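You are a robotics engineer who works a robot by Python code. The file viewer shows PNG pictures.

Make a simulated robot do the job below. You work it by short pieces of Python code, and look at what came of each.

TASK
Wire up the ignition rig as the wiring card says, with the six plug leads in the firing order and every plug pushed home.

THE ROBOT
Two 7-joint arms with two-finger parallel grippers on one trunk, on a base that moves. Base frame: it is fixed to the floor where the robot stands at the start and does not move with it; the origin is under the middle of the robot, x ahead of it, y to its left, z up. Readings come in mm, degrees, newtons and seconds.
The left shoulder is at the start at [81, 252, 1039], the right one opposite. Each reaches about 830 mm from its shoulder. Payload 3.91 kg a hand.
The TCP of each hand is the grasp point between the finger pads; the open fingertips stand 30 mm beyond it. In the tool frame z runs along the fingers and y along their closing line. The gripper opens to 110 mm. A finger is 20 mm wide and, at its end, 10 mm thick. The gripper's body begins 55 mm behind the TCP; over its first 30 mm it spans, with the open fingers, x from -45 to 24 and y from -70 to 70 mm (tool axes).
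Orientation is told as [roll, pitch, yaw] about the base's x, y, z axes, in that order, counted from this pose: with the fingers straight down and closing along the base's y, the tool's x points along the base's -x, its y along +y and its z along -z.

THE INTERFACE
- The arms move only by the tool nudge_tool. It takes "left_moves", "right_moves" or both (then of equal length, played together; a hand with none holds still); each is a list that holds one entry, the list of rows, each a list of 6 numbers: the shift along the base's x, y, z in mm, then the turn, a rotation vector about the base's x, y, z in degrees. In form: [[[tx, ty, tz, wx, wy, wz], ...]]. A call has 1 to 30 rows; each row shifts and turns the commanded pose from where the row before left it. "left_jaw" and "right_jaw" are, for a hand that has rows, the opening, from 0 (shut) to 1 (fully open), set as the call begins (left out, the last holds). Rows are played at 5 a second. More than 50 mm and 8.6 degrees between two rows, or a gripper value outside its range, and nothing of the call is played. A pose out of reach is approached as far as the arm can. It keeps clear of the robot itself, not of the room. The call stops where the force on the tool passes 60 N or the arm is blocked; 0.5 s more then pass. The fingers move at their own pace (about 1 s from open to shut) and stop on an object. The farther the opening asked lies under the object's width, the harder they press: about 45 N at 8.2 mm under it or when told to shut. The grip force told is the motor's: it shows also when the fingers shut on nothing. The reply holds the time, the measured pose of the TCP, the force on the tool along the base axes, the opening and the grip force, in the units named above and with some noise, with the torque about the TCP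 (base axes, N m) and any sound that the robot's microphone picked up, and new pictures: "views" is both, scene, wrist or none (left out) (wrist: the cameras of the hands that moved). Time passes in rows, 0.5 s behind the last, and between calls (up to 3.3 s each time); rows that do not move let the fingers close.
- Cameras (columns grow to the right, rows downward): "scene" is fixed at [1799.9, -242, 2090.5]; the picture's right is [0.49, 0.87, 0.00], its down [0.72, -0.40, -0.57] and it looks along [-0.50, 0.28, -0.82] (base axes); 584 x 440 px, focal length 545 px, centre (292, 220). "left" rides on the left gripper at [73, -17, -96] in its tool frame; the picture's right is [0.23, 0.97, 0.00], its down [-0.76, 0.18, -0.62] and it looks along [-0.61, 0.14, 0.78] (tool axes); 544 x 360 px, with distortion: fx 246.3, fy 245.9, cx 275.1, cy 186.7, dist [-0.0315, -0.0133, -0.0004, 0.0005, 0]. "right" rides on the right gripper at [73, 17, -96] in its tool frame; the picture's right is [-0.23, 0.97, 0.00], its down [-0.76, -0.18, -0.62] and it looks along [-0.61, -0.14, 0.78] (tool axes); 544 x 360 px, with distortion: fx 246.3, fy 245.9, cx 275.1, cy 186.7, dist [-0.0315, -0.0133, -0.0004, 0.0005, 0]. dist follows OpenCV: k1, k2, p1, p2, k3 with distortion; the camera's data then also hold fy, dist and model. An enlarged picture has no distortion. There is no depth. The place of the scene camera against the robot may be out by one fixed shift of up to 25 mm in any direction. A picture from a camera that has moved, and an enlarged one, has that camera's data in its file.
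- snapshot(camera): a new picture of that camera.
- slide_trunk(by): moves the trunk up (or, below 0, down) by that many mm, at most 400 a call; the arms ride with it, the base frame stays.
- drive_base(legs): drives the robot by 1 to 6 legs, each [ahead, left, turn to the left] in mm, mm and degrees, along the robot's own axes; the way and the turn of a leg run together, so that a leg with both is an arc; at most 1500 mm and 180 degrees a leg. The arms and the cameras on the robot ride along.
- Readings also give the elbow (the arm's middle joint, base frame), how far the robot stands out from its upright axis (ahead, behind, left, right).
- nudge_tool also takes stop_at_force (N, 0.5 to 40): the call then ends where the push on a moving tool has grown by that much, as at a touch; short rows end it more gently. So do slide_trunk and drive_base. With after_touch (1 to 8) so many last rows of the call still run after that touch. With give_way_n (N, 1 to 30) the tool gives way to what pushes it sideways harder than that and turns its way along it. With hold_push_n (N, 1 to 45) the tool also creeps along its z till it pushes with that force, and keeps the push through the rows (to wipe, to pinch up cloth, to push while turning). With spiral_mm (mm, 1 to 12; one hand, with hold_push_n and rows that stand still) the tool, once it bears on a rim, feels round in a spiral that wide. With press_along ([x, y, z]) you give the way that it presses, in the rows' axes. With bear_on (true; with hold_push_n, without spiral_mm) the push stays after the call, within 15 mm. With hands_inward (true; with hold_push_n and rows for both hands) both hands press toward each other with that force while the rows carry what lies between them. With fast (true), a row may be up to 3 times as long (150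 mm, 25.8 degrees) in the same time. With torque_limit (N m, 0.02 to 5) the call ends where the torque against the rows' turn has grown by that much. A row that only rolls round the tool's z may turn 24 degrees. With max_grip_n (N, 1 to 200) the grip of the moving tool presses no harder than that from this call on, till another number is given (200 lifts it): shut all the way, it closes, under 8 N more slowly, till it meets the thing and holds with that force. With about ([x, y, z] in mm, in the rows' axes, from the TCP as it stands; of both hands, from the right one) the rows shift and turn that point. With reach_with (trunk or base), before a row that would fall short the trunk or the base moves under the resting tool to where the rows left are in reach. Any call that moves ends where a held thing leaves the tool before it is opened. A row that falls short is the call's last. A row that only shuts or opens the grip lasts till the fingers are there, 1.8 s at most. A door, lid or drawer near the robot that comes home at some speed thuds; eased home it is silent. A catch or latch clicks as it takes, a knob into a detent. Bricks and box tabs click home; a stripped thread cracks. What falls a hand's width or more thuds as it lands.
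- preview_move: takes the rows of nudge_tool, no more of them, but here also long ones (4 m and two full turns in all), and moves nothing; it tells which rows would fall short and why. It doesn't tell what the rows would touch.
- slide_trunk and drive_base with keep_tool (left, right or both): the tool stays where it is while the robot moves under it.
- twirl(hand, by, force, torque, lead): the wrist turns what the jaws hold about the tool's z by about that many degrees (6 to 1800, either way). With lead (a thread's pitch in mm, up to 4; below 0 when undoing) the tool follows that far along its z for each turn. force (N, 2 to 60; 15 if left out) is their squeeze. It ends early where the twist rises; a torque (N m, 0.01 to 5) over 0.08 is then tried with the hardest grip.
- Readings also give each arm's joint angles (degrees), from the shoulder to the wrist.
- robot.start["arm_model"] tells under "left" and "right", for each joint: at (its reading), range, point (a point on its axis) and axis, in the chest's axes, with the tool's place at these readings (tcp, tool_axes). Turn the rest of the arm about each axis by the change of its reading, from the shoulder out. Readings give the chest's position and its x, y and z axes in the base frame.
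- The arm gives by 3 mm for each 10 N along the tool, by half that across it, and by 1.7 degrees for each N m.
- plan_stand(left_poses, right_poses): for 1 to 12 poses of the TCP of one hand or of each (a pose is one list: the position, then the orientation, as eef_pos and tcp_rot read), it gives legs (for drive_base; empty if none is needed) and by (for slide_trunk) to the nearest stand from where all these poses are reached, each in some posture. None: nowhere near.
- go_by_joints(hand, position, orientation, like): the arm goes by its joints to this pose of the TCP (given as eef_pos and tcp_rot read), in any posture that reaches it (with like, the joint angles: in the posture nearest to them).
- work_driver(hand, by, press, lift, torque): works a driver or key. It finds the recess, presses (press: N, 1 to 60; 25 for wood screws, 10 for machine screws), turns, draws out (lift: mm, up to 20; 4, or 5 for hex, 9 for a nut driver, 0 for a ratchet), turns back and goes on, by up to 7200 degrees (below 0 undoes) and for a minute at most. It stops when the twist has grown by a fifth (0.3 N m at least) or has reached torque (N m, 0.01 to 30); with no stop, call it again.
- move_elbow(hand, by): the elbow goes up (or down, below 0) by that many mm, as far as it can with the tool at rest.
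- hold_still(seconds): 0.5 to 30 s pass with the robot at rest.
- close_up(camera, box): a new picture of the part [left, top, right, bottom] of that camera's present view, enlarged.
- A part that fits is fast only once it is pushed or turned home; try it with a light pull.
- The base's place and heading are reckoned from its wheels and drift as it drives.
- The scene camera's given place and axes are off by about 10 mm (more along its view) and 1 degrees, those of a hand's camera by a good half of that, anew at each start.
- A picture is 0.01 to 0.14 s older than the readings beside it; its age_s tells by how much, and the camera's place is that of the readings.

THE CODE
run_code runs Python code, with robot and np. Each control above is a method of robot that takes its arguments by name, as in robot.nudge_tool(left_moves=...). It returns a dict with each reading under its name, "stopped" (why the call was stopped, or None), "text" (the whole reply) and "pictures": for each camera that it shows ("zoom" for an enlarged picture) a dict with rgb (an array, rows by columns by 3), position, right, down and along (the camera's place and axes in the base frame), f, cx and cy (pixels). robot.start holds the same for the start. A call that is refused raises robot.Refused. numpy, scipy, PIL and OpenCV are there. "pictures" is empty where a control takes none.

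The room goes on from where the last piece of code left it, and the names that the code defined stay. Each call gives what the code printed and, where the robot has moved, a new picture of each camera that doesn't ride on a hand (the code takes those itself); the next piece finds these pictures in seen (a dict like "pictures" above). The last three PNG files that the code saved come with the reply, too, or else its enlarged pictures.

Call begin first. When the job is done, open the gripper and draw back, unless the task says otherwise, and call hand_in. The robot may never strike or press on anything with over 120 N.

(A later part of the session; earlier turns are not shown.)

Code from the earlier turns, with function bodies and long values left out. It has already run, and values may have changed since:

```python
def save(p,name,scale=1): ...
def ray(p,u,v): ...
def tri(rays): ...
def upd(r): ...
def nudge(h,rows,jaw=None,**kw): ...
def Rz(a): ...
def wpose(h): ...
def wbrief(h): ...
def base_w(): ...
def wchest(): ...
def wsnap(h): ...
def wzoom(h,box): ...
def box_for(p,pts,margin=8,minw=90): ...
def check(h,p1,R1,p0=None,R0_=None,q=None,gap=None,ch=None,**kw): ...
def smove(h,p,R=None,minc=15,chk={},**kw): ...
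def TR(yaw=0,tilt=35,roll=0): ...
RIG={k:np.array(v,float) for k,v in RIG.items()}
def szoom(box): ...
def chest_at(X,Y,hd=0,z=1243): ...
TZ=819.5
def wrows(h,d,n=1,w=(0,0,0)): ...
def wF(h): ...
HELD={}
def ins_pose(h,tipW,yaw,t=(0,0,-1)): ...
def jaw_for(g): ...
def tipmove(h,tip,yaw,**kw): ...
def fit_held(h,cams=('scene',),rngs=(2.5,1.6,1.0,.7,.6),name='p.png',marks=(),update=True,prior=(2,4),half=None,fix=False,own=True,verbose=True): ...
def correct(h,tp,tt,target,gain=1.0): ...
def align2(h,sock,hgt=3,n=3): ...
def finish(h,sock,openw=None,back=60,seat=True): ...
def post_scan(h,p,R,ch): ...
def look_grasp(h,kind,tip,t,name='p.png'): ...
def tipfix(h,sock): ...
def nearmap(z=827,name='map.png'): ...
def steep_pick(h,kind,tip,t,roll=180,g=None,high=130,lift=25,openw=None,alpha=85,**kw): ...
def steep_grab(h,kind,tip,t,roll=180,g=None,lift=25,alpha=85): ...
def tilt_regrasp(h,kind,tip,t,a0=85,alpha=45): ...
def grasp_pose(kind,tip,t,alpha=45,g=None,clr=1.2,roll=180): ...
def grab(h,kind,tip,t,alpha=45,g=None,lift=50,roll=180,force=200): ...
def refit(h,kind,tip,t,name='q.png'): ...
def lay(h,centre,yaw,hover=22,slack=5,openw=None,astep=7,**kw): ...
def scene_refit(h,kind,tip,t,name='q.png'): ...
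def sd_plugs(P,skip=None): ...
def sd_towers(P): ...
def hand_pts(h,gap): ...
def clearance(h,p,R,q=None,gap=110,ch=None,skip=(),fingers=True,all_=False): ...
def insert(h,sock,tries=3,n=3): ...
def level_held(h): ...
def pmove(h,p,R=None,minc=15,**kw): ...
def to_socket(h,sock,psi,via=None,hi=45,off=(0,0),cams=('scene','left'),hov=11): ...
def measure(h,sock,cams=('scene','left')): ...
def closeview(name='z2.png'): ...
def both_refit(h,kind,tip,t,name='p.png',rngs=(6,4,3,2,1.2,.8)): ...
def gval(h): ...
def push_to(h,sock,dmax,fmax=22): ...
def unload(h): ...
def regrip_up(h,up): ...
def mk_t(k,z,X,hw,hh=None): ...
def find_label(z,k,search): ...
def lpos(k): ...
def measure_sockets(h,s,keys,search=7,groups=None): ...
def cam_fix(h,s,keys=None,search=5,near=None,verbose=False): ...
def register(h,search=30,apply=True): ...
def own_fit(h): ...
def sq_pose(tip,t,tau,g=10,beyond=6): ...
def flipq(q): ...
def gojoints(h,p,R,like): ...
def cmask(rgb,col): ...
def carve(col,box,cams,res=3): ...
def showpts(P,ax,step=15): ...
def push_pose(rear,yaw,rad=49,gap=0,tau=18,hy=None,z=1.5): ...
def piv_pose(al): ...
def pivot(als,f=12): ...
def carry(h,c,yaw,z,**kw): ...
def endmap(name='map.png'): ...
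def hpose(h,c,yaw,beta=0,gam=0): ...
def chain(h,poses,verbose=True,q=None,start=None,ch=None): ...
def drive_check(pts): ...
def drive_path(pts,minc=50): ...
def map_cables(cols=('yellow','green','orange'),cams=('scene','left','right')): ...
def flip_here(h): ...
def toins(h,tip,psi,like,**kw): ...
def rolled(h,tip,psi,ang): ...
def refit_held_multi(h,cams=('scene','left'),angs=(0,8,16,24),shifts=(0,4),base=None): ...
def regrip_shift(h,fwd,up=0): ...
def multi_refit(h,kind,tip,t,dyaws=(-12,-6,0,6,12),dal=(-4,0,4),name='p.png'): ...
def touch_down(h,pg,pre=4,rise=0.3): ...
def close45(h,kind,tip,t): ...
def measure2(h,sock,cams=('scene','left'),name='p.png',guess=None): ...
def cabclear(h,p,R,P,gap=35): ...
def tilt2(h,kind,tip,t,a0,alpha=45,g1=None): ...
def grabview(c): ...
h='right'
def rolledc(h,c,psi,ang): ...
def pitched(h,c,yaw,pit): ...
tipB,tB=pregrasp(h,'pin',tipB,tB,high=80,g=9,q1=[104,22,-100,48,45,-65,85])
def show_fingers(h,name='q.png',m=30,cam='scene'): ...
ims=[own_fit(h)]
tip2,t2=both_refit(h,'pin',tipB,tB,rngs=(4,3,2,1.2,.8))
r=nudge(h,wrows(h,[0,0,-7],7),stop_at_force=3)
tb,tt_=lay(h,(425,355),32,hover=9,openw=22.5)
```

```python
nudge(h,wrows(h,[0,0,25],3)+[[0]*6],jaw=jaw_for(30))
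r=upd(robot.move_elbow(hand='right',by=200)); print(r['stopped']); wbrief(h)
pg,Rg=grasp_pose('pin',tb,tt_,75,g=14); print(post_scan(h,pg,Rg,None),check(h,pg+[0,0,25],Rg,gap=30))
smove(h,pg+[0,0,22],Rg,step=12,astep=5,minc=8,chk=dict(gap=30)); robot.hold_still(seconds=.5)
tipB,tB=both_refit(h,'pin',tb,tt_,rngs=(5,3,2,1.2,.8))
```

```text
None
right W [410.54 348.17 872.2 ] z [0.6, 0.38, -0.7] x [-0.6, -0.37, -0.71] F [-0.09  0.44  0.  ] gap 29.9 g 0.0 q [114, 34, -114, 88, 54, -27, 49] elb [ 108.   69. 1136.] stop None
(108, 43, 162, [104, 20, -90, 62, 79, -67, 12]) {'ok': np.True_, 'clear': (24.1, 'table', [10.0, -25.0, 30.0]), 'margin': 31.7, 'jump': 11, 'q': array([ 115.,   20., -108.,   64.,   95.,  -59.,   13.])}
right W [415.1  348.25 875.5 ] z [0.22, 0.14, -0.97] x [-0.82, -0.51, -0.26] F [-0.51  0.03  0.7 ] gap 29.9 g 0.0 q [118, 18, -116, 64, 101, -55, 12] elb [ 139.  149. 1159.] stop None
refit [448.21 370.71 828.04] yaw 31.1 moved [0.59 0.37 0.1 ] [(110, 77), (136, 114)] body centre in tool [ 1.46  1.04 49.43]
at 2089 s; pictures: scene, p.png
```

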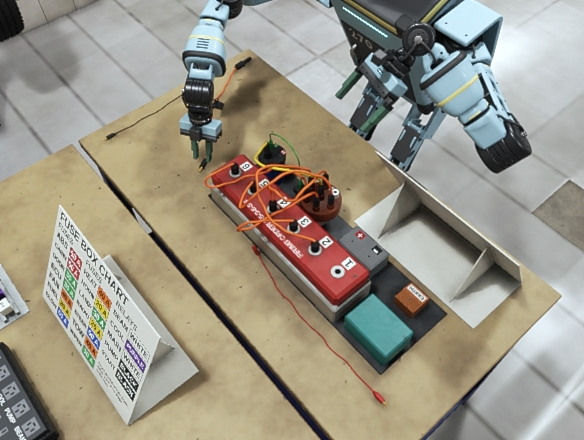

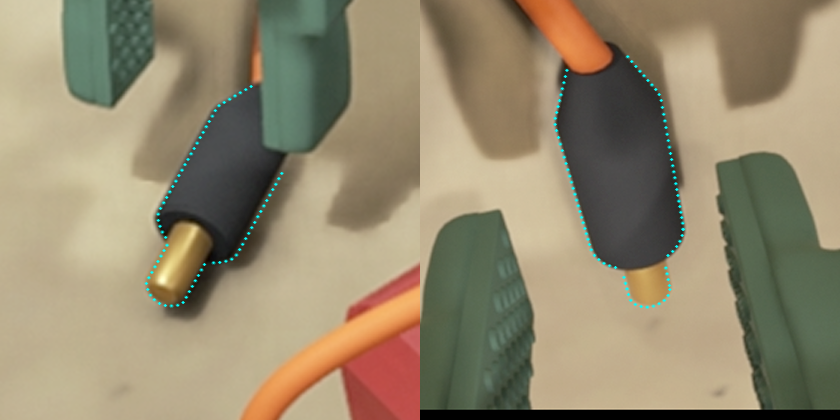

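```python
grab(h,'pin',tipB,tB,alpha=75,g=13.5,lift=0); print(gval(h)); ims=[own_fit(h)]
for d in ([0,0,15],[-5,-5,20]):
    r=nudge(h,wrows(h,d,2)+[[0]*6]); ims.append(own_fit(h))
r=upd(robot.slide_trunk(by=82)); print(r['stopped'],wchest()[0]); wbrief(h); ims.append(own_fit(h))
save(np.hstack(ims),'q.png'); tp,tt=fit_held(h,('scene',)); level_held(h); print(HELD[h],gval(h)); nearmap()
```

```text
touch True [ 1.42  1.37 -0.67] F [-0.44 -0.09  0.6 ]
closed gap 15.2 g 44.7 [-28.2    0.    32.36] [-0.97  0.    0.26]
11.852218219638505
own: axis depth from corner 8.97 y -0.81 gap 15.2 [(53, 45)]
own: axis depth from corner 9.78 y -0.19 gap 15.2 [(47, 47)]
own: axis depth from corner 9.85 y -0.16 gap 15.2 [(48, 48)]
None [-245.51  482.9  1250.1 ]
right W [412.38 347.29 965.4 ] z [0.22, 0.14, -0.97] x [-0.82, -0.5, -0.26] F [ 0.8 -0.1  0.8] gap 15.1 g 44.9 q [83, 12, -67, 46, 65, -76, -1] elb [  93.  189. 1156.] stop None
own: axis depth from corner 9.92 y -0.18 gap 15.1 [(47, 47)]
held right tip [-30.06  -1.42  30.63] t [-96.94  -2.26  24.46] d [-1.8  -1.42 -1.51] | tilt [49.5  28.85] [(44, 43), (49, 23)]
{'kind': 'pin', 'tip': array([-30.06,  -1.24,  30.63]), 't': array([-0.97, -0.  ,  0.24])} 13.303375021703783
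at 2097 s; pictures: scene, q.png, p.png, map.png
```

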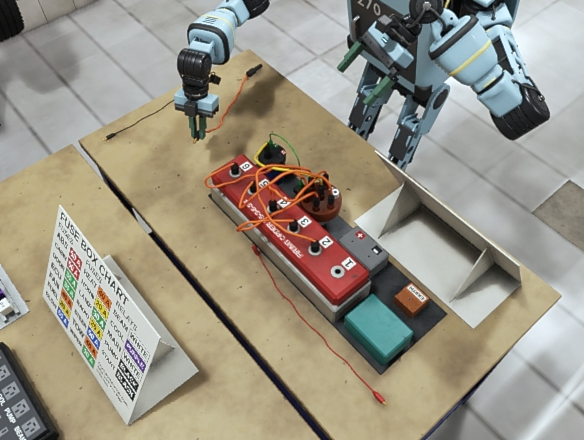

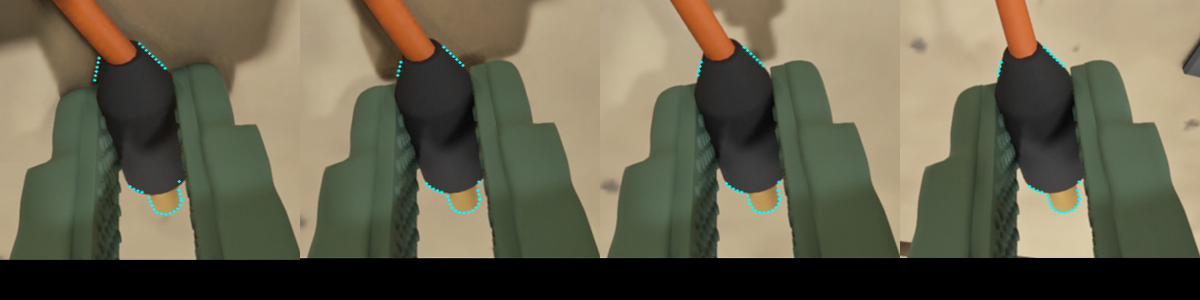

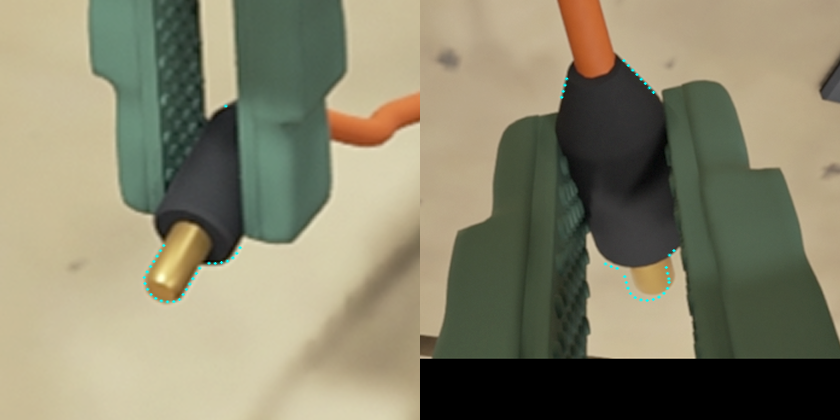

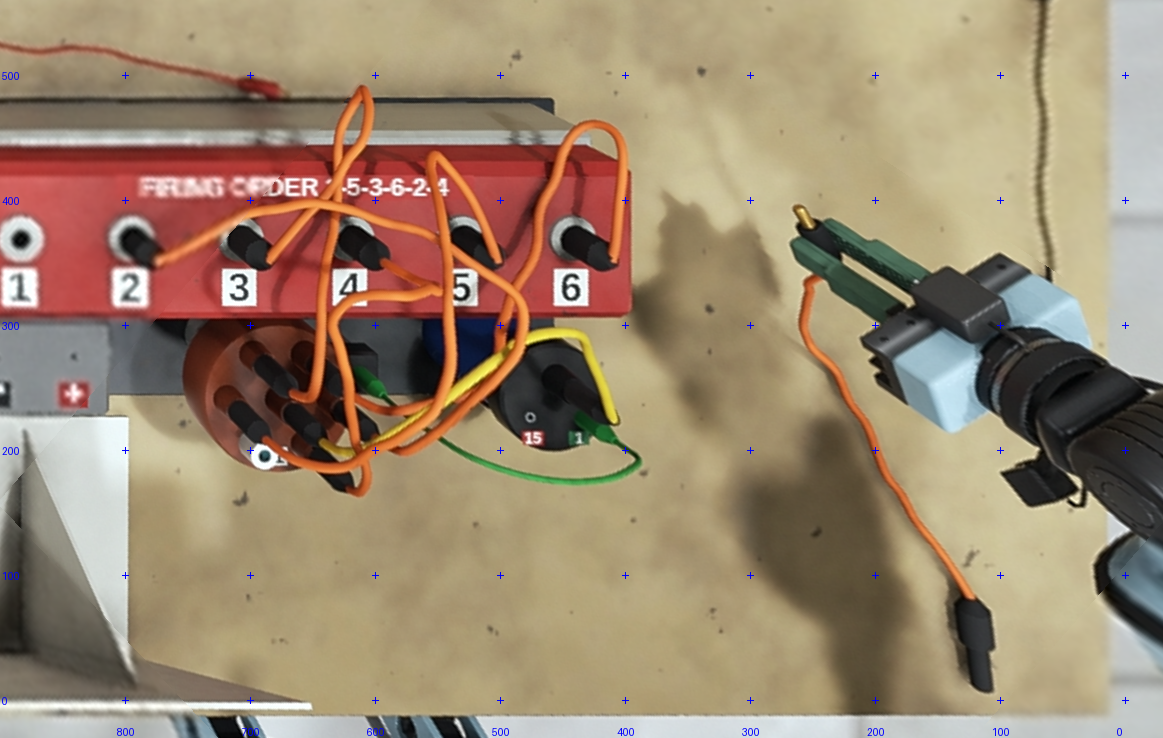

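```python
HELD[h]=dict(kind='pin',tip=np.array([-29.3,0,31.3]),t=np.array([-.968,0,.251]))
def zpose(h,tip,psi,dn,ang):
    R=TR(psi,90-dn,0)@Rz(ang); return np.array(tip,float)-R@HELD[h]['tip'],R
p,R=wpose(h); print(np.round(zpose(h,p+R@HELD[h]['tip'],32,75,180)[1]-R,2))
r=upd(robot.move_elbow(hand='right',by=80)); wbrief(h)
WL=[((440,375,1040),28,66,168),((390,375,1160),22,56,150),((305,335,1270),14,48,135),((230,305,1350),8,44,125)]
if chain(h,[zpose(h,*w) for w in WL]):
    for w in WL: pmove(h,*zpose(h,*w),step=10,astep=3,minc=10); own_fit(h)
robot.hold_still(seconds=2); save(szoom([200,0,360,150])['rgb'],'a.png')
```

```text
[[ 0.   -0.01  0.  ]
 [-0.01 -0.   -0.  ]
 [-0.   -0.01  0.  ]]
right W [411.99 347.39 969.  ] z [0.22, 0.14, -0.97] x [-0.82, -0.5, -0.26] F [-0.34  0.29  0.5 ] gap 15.1 g 45.2 q [100, 12, -110, 46, 104, -59, 1] elb [ 101.  186. 1231.] stop None
[ 409.  351. 1057.] {'ok': np.True_, 'clear': (104.8, 'engine', [-10.0, 20.0, 30.0]), 'margin': 36.8, 'jump': 7, 'q': [110.0, 21.0, -110.0, 65.0, 99.0, -55.0, 4.0]}
[ 360.  347. 1172.] {'ok': np.True_, 'clear': (147.6, 'engine', [-10.0, 20.0, 30.0]), 'margin': 35.2, 'jump': 6, 'q': [126.0, 31.0, -112.0, 89.0, 91.0, -54.0, 8.0]}
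[ 275.  306. 1279.] {'ok': np.True_, 'clear': (241.2, 'plugs', [-10.0, 20.0, 30.0]), 'margin': 22.5, 'jump': 4, 'q': [148.0, 42.0, -117.0, 110.0, 90.0, -58.0, 10.0]}
[ 199.  276. 1360.] {'ok': np.True_, 'clear': (348.2, 'plugs', [-10.0, 20.0, 30.0]), 'margin': 2.8, 'jump': 4, 'q': [167.0, 47.0, -121.0, 118.0, 98.0, -64.0, 5.0]}
right W [ 407.67  351.07 1056.3 ] z [0.36, 0.19, -0.91] x [-0.69, -0.61, -0.4] F [-0.75 -0.12 -0.7 ] gap 15.1 g 44.8 q [111, 20, -112, 64, 100, -54, 3] elb [  92.  141. 1286.] stop None
own: axis depth from corner 9.71 y -0.16 gap 15.1 [(48, 47)]
right W [ 360.95  345.95 1173.  ] z [0.52, 0.21, -0.83] x [-0.48, -0.73, -0.48] F [-0.58 -0.26  0.4 ] gap 15.1 g 45.2 q [126, 30, -112, 88, 92, -54, 7] elb [  53.   83. 1357.] stop None
own: axis depth from corner 9.65 y -0.25 gap 15.1 [(45, 44)]
right W [ 275.98  305.69 1277.7 ] z [0.65, 0.16, -0.75] x [-0.35, -0.81, -0.47] F [ 0.19 -0.87  0.6 ] gap 15.1 g 45.3 q [144, 43, -111, 109, 88, -62, 10] elb [ -22.   23. 1410.] stop None
own: axis depth from corner 9.58 y -0.13 gap 15.1 [(46, 43)]
right W [ 198.5   278.28 1360.5 ] z [0.72, 0.1, -0.69] x [-0.28, -0.87, -0.41] F [-0.7   0.49 -0.4 ] gap 15.1 g 45.0 q [152, 50, -102, 118, 91, -76, 6] elb [ -75.  -10. 1424.] stop None
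own: axis depth from corner 9.75 y -0.22 gap 15.1 [(48, 43)]
at 2117 s; pictures: scene, a.png
```

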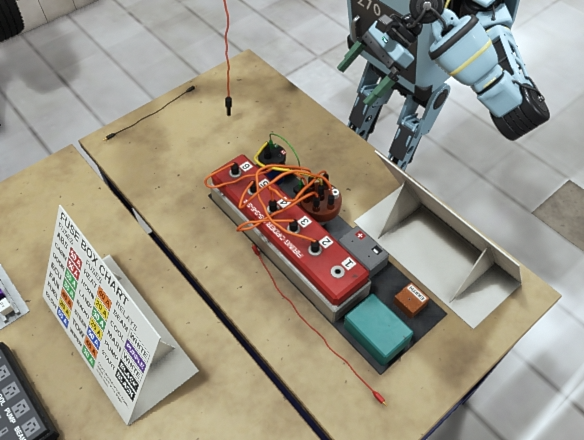

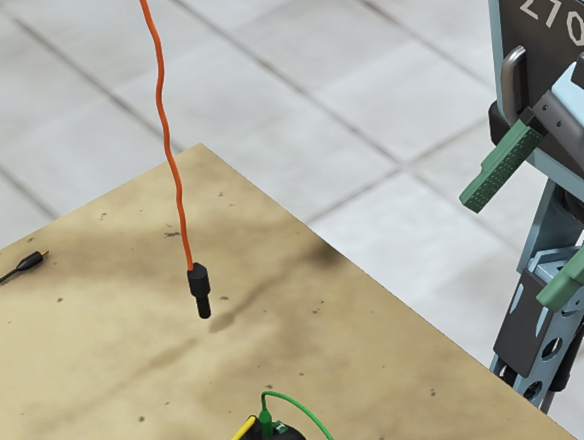

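```python
pmove(h,*zpose(h,(205,290,1355),8,44,125),step=8,minc=10)
drive_path([(-245,630,0)]); register('left',search=20); print(base_w())
robot.hold_still(seconds=4)
sc=szoom([230,40,330,160]); save(sc['rgb'],'a.png'); sl=wsnap('left'); save(sl,'l.png',2)
```

```text
right W [ 175.29  260.88 1364.2 ] z [0.71, 0.1, -0.7] x [-0.28, -0.87, -0.41] F [-0.27  0.17 -1.2 ] gap 15.1 g 44.8 q [152, 55, -98, 121, 93, -80, 5] elb [ -87.  -25. 1407.] stop None
drive clearance (139, 'left', 'card', [-245.0, 630.0, 0.0])
base [-242.42  626.59    0.2 ] stop None []
reg left 6 dx,dy,dpsi,dz [-0.9   2.35  0.05 -0.04] res 0.32
reg left 13 dx,dy,dpsi,dz [ 0.11 -0.25  0.03 -0.22] res 0.43
[-241.86  625.29    0.12]
at 2141 s; pictures: scene, a.png, l.png
```

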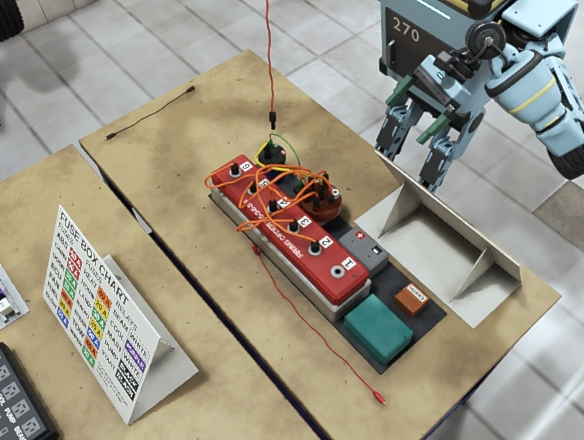

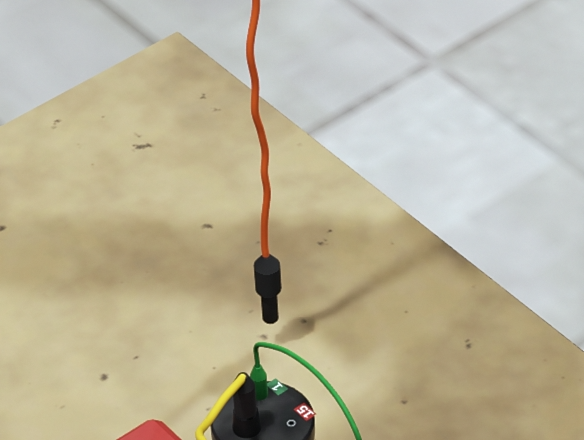

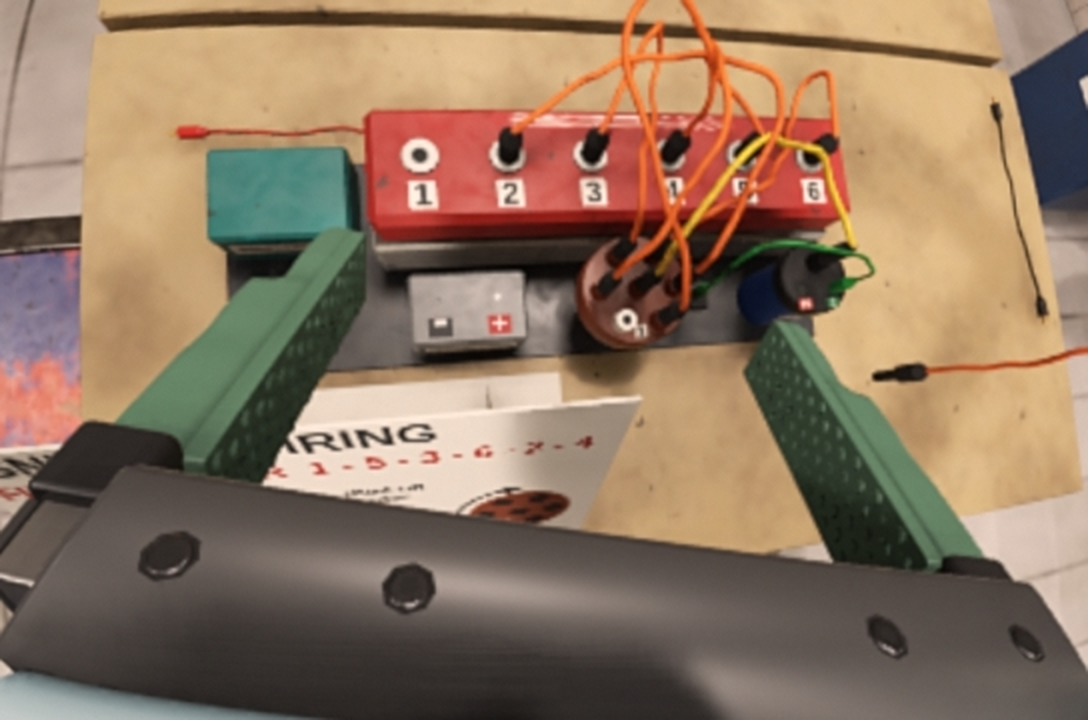

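```python
X,e=tri([ray(sc,270,321),ray(sl,437,188.5)]); p,R=wpose(h); tipP=p+R@HELD[h]['tip']; off=X-tipP; print(X,e,tipP,off)
x0,y0,z0=160-off[0],375-off[1],TZ-off[2]; print(x0,y0,z0)
dn0=np.degrees(np.arcsin(HELD[h]['t'][2]))
WL=[((x0,y0,z0+15),8,44,125),((x0+3,y0+45,z0-12),8,44,123),((x0+8,y0+130,z0-48),11,42,115),((190,635,1200),15,38,100),((195,685,1110),22,30,70),((205,705,1040),28,22,35),((220,715,990),30,dn0,0)]
print(chain(h,[zpose(h,*w) for w in WL]+[ins_pose(h,RIG['t1']+[0,0,40],30),ins_pose(h,RIG['t1']+[0,0,12],22),ins_pose(h,RIG['t1']-[0,0,16],20)]))
```

```text
[184.93 401.72 855.93] [3.1, 3.1] [ 206.5   436.51 1354.5 ] [ -21.57  -34.79 -498.56]
181.57167395445398 409.7881597322499 1318.0644621129454
[ 151.  381. 1343.] {'ok': np.True_, 'clear': (378.6, 'plugs', [-10.0, 20.0, 30.0]), 'margin': 11.4, 'jump': 5, 'q': [159.0, 61.0, -105.0, 128.0, 93.0, -78.0, 5.0]}
[ 155.  426. 1316.] {'ok': np.True_, 'clear': (341.1, 'plugs', [0.0, 20.0, 30.0]), 'margin': 5.9, 'jump': 4, 'q': [164.0, 53.0, -115.0, 131.0, 91.0, -69.0, 14.0]}
[ 164.  508. 1282.] {'ok': np.True_, 'clear': (291.6, 'plugs', [10.0, 20.0, 30.0]), 'margin': 6.0, 'jump': 4, 'q': [163.0, 36.0, -120.0, 132.0, 84.0, -59.0, 22.0]}
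[ 171.  600. 1215.] {'ok': np.True_, 'clear': (194.6, 'card', [-10.0, 20.0, 30.0]), 'margin': 7.3, 'jump': 5, 'q': [160.0, 14.0, -126.0, 130.0, 65.0, -50.0, 34.0]}
[ 185.  651. 1134.] {'ok': np.True_, 'clear': (128.6, 'card', [-45.0, -20.0, -55.0]), 'margin': 12.2, 'jump': 4, 'q': [141.0, 6.0, -126.0, 128.0, 36.0, -62.0, 18.0]}
[ 195.  681. 1074.] {'ok': np.True_, 'clear': (75.1, 'card', [-24.0, -70.0, -55.0]), 'margin': 16.2, 'jump': 4, 'q': [127.0, 2.0, -131.0, 123.0, 14.0, -69.0, -13.0]}
[ 200.  704. 1026.] {'ok': np.True_, 'clear': (38.5, 'plugs', [-10.0, 20.0, 30.0]), 'margin': 1.9, 'jump': 9, 'q': [125.0, -14.0, -144.0, 115.0, 5.0, -76.0, -29.0]}
[ 240.  739. 1018.] {'ok': np.True_, 'clear': (22.7, 'plugs', [-10.0, 20.0, 30.0]), 'margin': 3.3, 'jump': 4, 'q': [121.0, -16.0, -143.0, 103.0, 6.0, -68.0, -31.0]}
[239. 741. 990.] {'ok': np.True_, 'clear': (7.7, 'plugs', [-10.0, 22.0, 10.0]), 'margin': 4.3, 'jump': 3, 'q': [115.0, -19.0, -142.0, 98.0, 13.0, -74.0, -34.0]}
[239. 742. 962.] {'ok': np.True_, 'clear': (3.0, 'plugs', [10.0, 27.0, 0.0]), 'margin': 3.0, 'jump': 3, 'q': [110.0, -20.0, -144.0, 94.0, 13.0, -75.0, -35.0]}
True
at 2141 s; pictures: none, as the robot has not moved
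```

```python
pmove(h,*zpose(h,*WL[0]),step=8,astep=3,minc=10); robot.hold_still(seconds=2)
for w in WL[1:]:
    pmove(h,*zpose(h,*w),step=10,astep=3,minc=10); own_fit(h)
nearmap(); save(wsnap('right'),'r.png',2); save(wsnap('left'),'l.png',2)
```

```text
right W [ 151.08  381.37 1342.9 ] z [0.71, 0.1, -0.7] x [-0.28, -0.86, -0.42] F [-0.32 -0.43 -0.6 ] gap 15.1 g 45.5 q [148, 63, -94, 128, 91, -82, 5] elb [-100.   94. 1376.] stop None
right W [ 154.54  423.85 1316.8 ] z [0.71, 0.1, -0.69] x [-0.26, -0.88, -0.39] F [-0.71 -0.34  0.8 ] gap 15.1 g 44.9 q [145, 56, -94, 132, 86, -81, 13] elb [ -67.  118. 1392.] stop None
own: axis depth from corner 9.68 y -0.28 gap 15.1 [(48, 45)]
right W [ 164.21  507.88 1280.8 ] z [0.73, 0.14, -0.67] x [-0.11, -0.94, -0.32] F [ 0.53 -0.34 -0.4 ] gap 15.1 g 44.9 q [142, 42, -98, 132, 78, -76, 19] elb [ -17.  177. 1415.] stop None
own: axis depth from corner 9.72 y -0.4 gap 15.1 [(47, 42)]
right W [ 169.7   602.99 1216.5 ] z [0.76, 0.2, -0.62] x [0.15, -0.98, -0.14] F [ 0.07 -0.12 -0.2 ] gap 15.1 g 44.7 q [136, 24, -103, 130, 61, -75, 20] elb [  41.  267. 1411.] stop None
own: axis depth from corner 9.55 y -0.28 gap 15.1 [(48, 45)]
right W [ 183.85  649.74 1134.5 ] z [0.8, 0.33, -0.5] x [0.52, -0.8, 0.3] F [0.  0.  0.1] gap 15.1 g 44.5 q [131, 13, -117, 129, 35, -69, 6] elb [  73.  324. 1390.] stop None
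own: axis depth from corner 9.7 y -0.28 gap 15.1 [(49, 40)]
right W [ 196.73  679.48 1072.1 ] z [0.82, 0.44, -0.38] x [0.54, -0.36, 0.76] F [-0.76 -0.94 -0.2 ] gap 15.1 g 45.5 q [128, 1, -132, 123, 14, -69, -10] elb [  83.  392. 1371.] stop None
own: axis depth from corner 9.34 y -0.25 gap 15.1 [(49, 37)]
right W [ 201.09  705.72 1027.9 ] z [0.84, 0.49, -0.25] x [0.21, 0.12, 0.97] F [-0.92  0.03 -0.4 ] gap 15.1 g 45.2 q [112, 1, -132, 115, -2, -76, -50] elb [ 106.  393. 1280.] stop None
own: axis depth from corner 9.25 y -0.06 gap 15.1 [(49, 30)]
at 2167 s; pictures: scene, map.png, r.png, l.png
```

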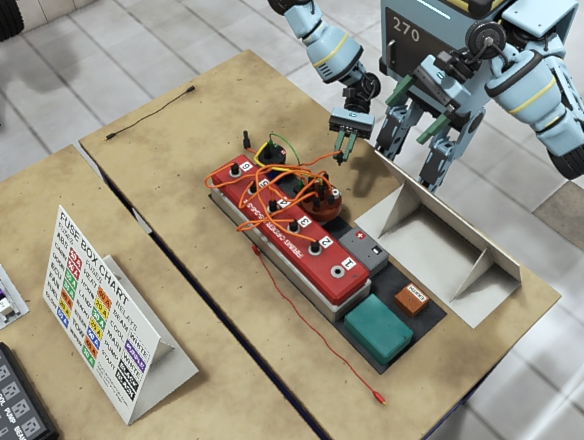

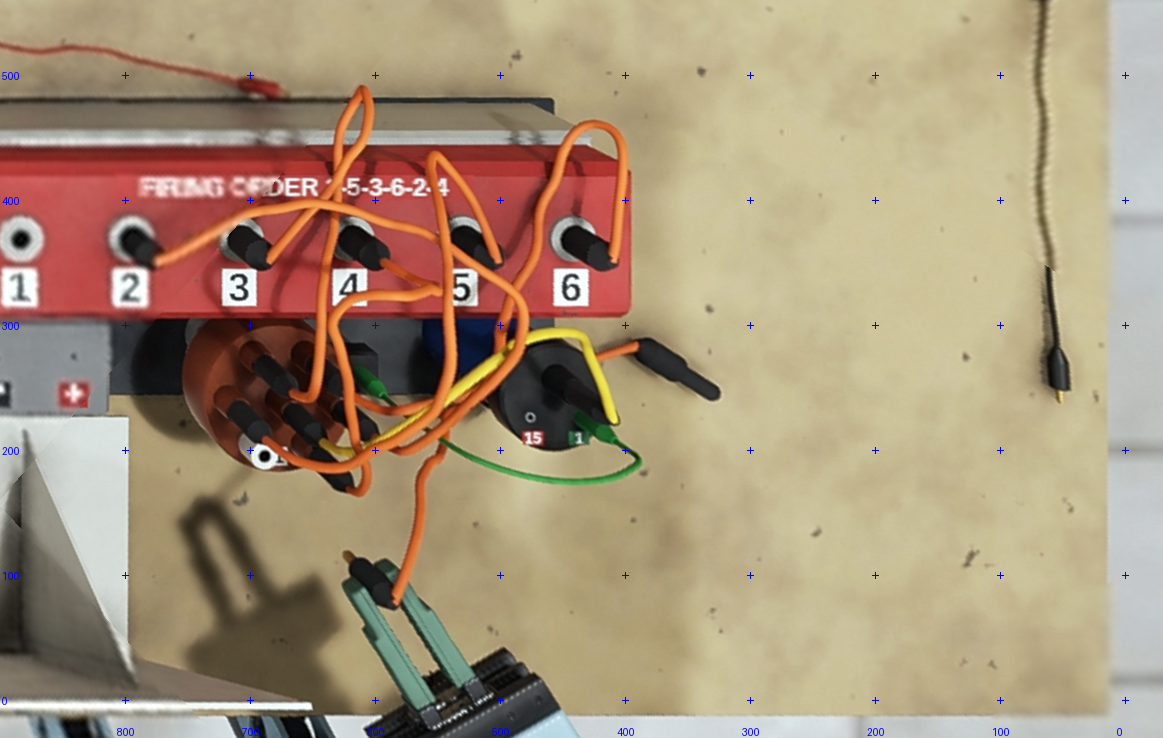

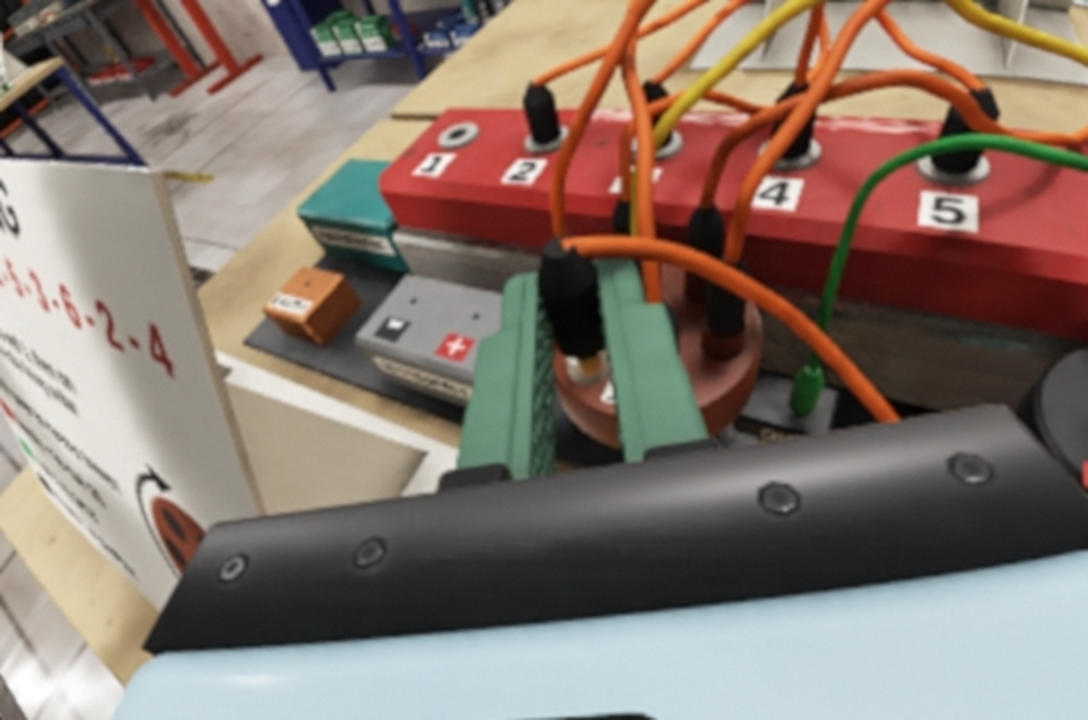

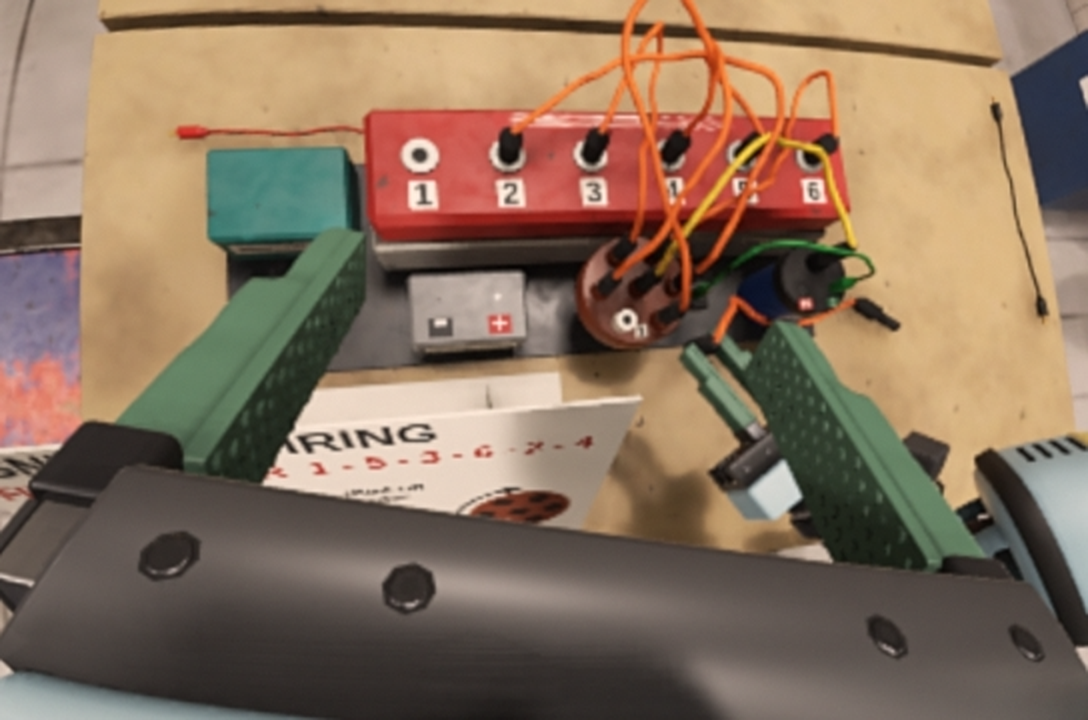

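```python
tipmove(h,[238,740,985],30,step=10,minc=5,stop_at_force=4)
tipmove(h,RIG['t1']+[0,0,32],28,step=10,minc=5,stop_at_force=4)
tipmove(h,RIG['t1']+[0,0,12],21,step=8,astep=3,minc=4,stop_at_force=4); robot.hold_still(seconds=.5)
tp,tt=measure(h,'t1'); closeview(); save(wsnap('left'),'l.png',2)
```

```text
right W [ 217.66  728.1  1018.8 ] z [0.84, 0.49, -0.25] x [0.22, 0.13, 0.97] F [ 0.87  0.19 -0.1 ] gap 15.1 g 44.8 q [110, -2, -130, 109, -1, -73, -51] elb [ 106.  411. 1275.] stop None
right W [ 237.93  738.7  1011.2 ] z [0.85, 0.46, -0.25] x [0.22, 0.12, 0.97] F [ 0.97 -0.25 -1.  ] gap 15.1 g 45.0 q [106, -2, -128, 102, 0, -71, -55] elb [ 110.  414. 1249.] stop None
right W [239.13 740.15 988.7 ] z [0.9, 0.34, -0.25] x [0.24, 0.09, 0.97] F [ 0.   0.  -0.3] gap 15.1 g 45.3 q [101, -6, -127, 98, 3, -77, -55] elb [ 106.  433. 1220.] stop None
held right tip [-29.03  -0.57  30.55] t [-96.69  -1.49  25.49] d [-0.06 -0.02  0.02] | tilt [-0.19  0.71] [(41, 35), (16, 16), (47, 36)]
offset [ 0.18  2.75 10.61]
at 2173 s; pictures: scene, p.png, z2.png, l.png
```

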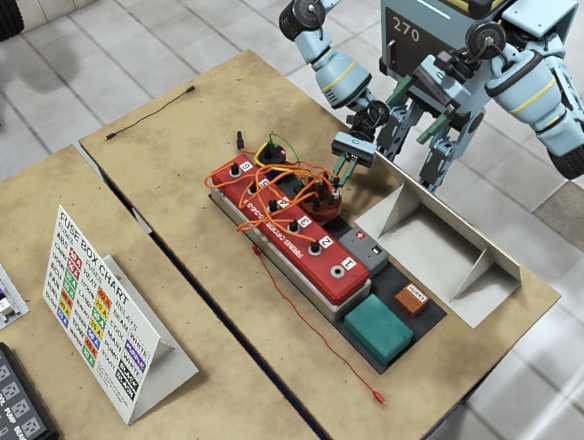

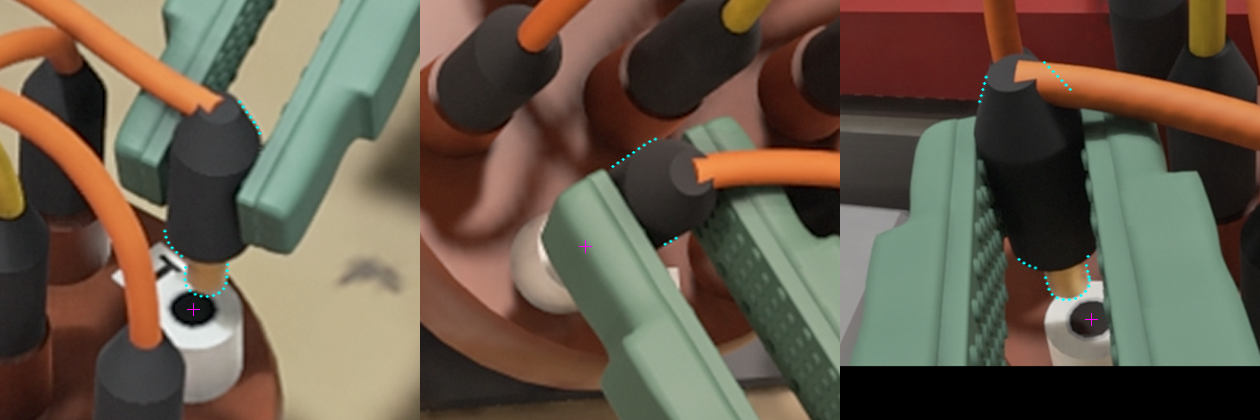

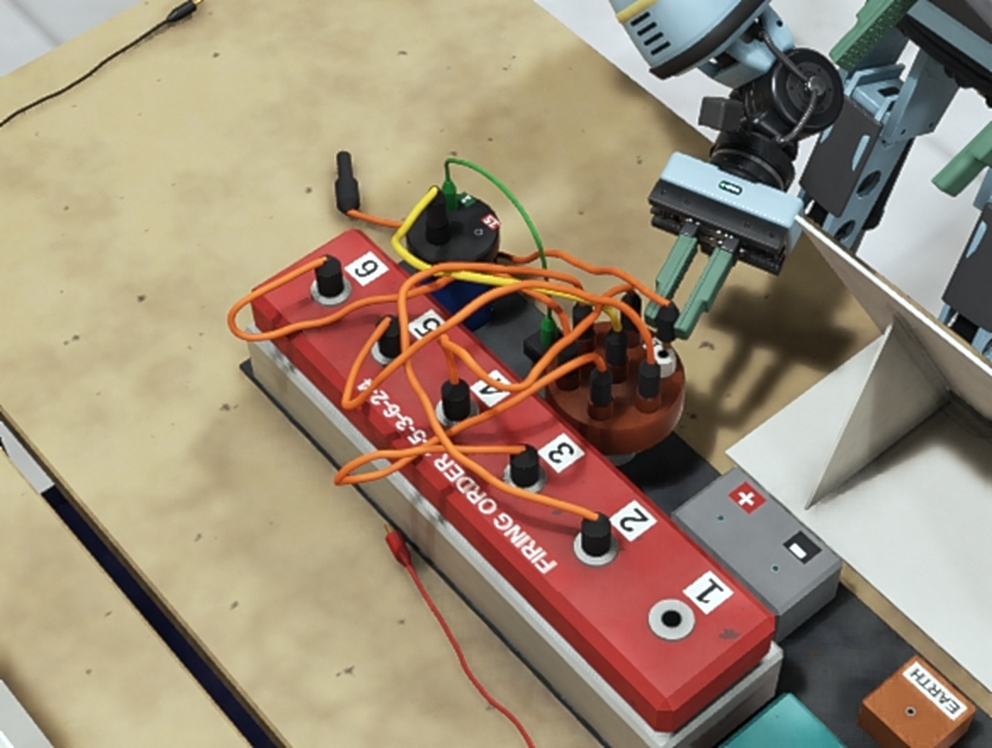

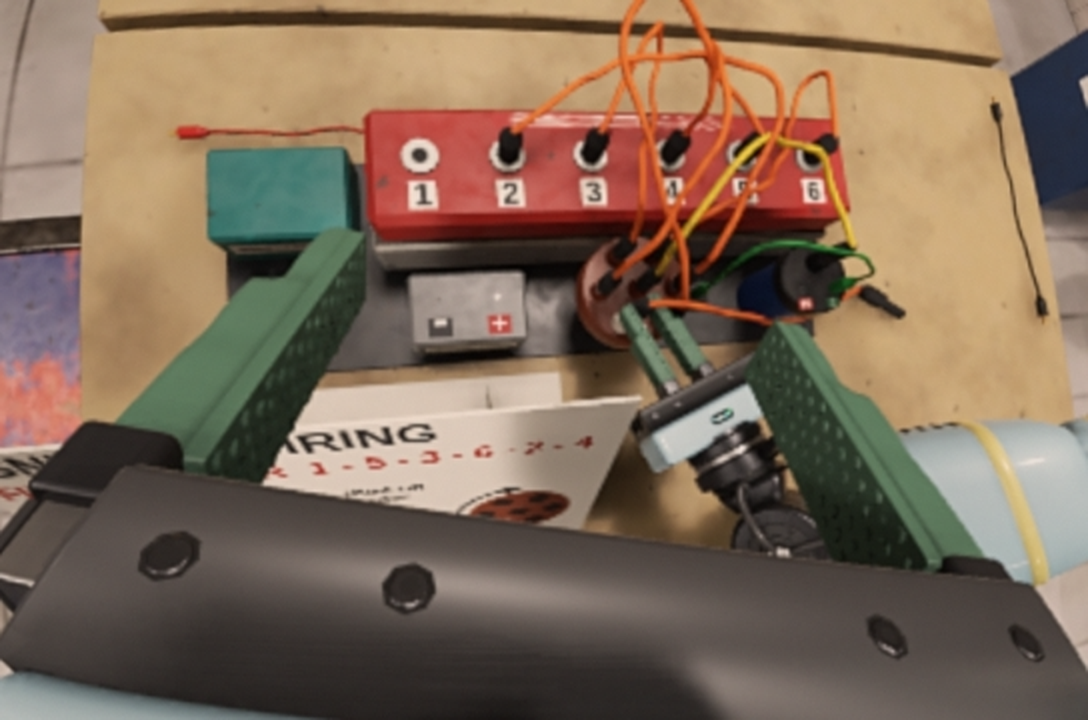

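```python
correct(h,tp,np.array([0,0,-1.]),RIG['t1']+[0,0,4.5]); tp,tt=measure(h,'t1')
sn=insert(h,'t1'); print(sn)
save(szoom([310,160,355,205])['rgb'],'a.png'); save(wsnap(h),'r.png',2)
```

```text
held right tip [-29.03  -0.52  30.25] t [-96.9   -1.47  24.66] d [-0.05 -0.04  0.01] | tilt [-0.59  0.51] [(41, 41), (17, 17), (48, 37)]
offset [ 0.71 -0.29  5.43]
   err [ 0.76 -0.4   5.42] tilt [-0.29 -0.27]
   err [-0.63  0.32  2.79] tilt [-0.33 -0.21]
   err [ 0.05 -0.27  1.71] tilt [-0.36 -0.24]
enter: depth 5.2 F [ 0.07  0.29 -3.9 ] True []
 after enter [ 0.21  0.   -6.29]
  d 7.4 F [-1.07  0.27  4.7 ] []
  d 8.3 F [-2.08  0.33  5.5 ] []
  d 9.4 F [-3.36 -2.65  8.6 ] []
  d 10.4 F [-0.83 -1.64 10.5 ] []
  d 10.8 F [-2.99 -1.19 14.4 ] []
  d 11.3 F [-1.86 -2.   15.8 ] []
  d 14.0 F [-2.15 -2.34 14.1 ] ['heard: snap']
SNAP [  0.19   0.04 -15.53]
True
at 2185 s; pictures: scene, p.png, a.png, r.png
```

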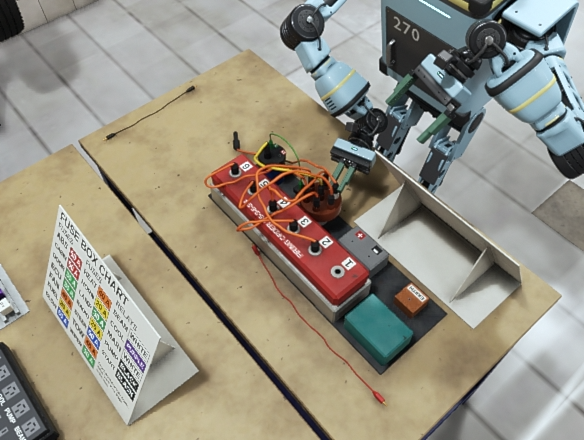

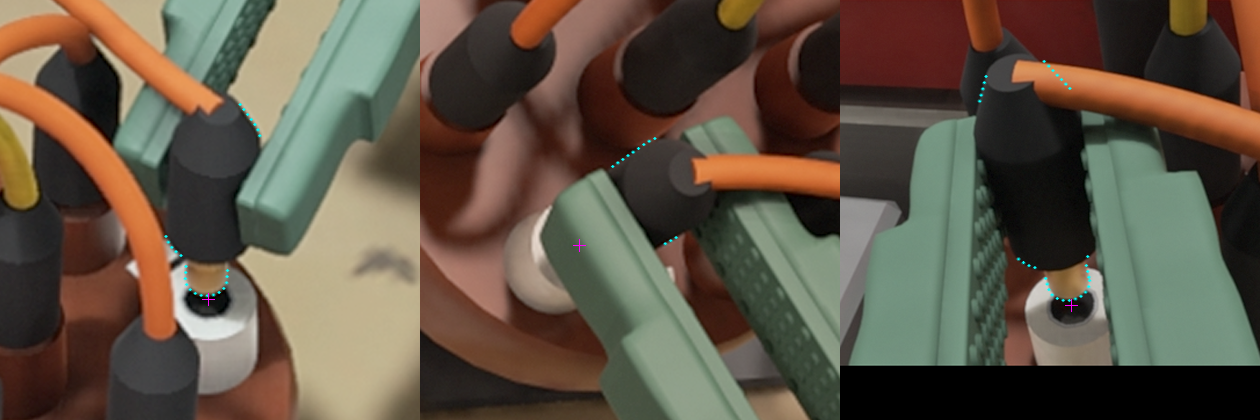

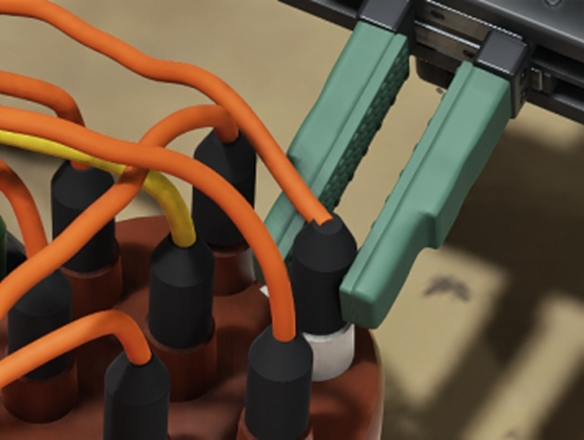

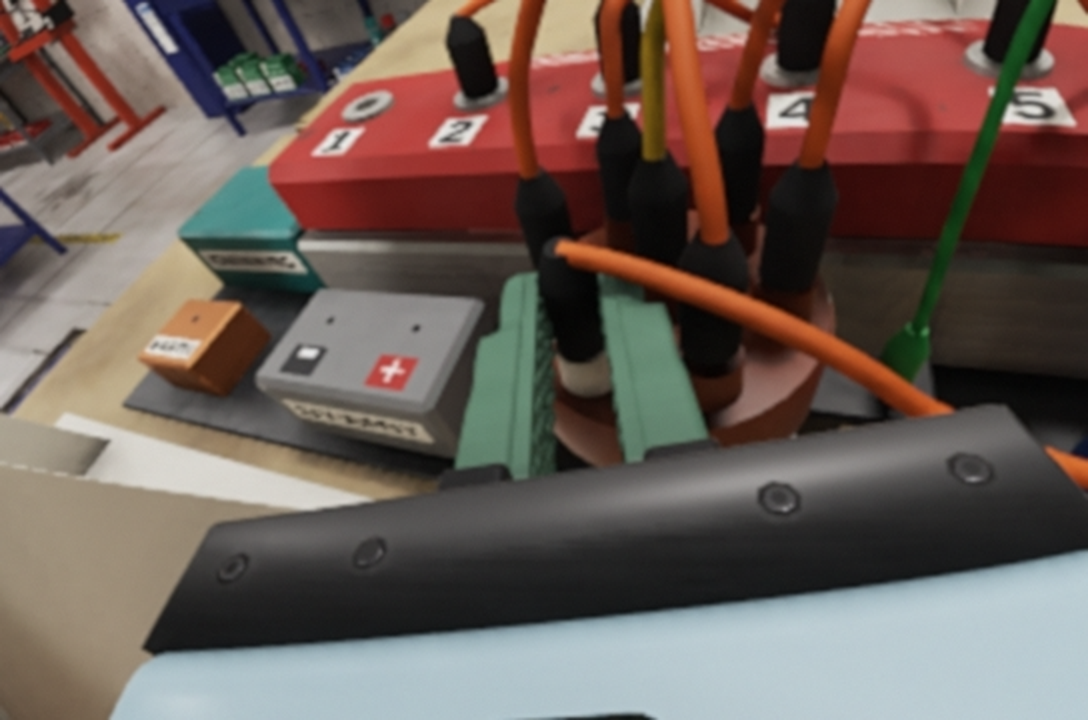

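```python
print(finish(h,'t1',seat=True,openw=21,back=40))
p,R=wpose(h); smove(h,p-30*R[:,2]+[0,-15,10],Rz(8)@R,step=10,minc=5,stop_at_force=4)
nudge(h,[[0]*6]*3,jaw=jaw_for(100)) if clearance(h,*wpose(h),gap=100)[0]>10 else None
s=wsnap(h); z=wzoom(h,box_for(s,np.array([[x,y,z] for x in (245,340) for y in (680,785) for z in (925,985)],float),2)); save(z,'z2.png',2); nearmap(); wbrief(h)
```

```text
seat d 14.0 F [-1.92 -0.23 18.7 ] []
pull: depth 15.0 F [ 1.49  2.2  -2.8 ]
right W [202.49 725.28 972.9 ] z [0.91, 0.34, -0.25] x [0.23, 0.09, 0.97] F [ 0.62  1.6  -0.2 ] gap 21.0 g 0.0 q [96, -3, -126, 104, -3, -84, -57] elb [ 103.  412. 1194.] stop None
[]
True
right W [174.99 698.16 988.  ] z [0.85, 0.46, -0.25] x [0.22, 0.12, 0.97] F [ 0.17  0.68 -0.2 ] gap 21.0 g 0.1 q [101, 2, -130, 115, -8, -83, -56] elb [ 112.  385. 1221.] stop None
right W [175.31 698.18 988.1 ] z [0.85, 0.46, -0.25] x [0.22, 0.12, 0.97] F [-0.36  0.61  0.5 ] gap 99.6 g 0.1 q [101, 2, -130, 115, -8, -83, -56] elb [ 112.  385. 1221.] stop None
at 2197 s; pictures: scene, z2.png, map.png
```

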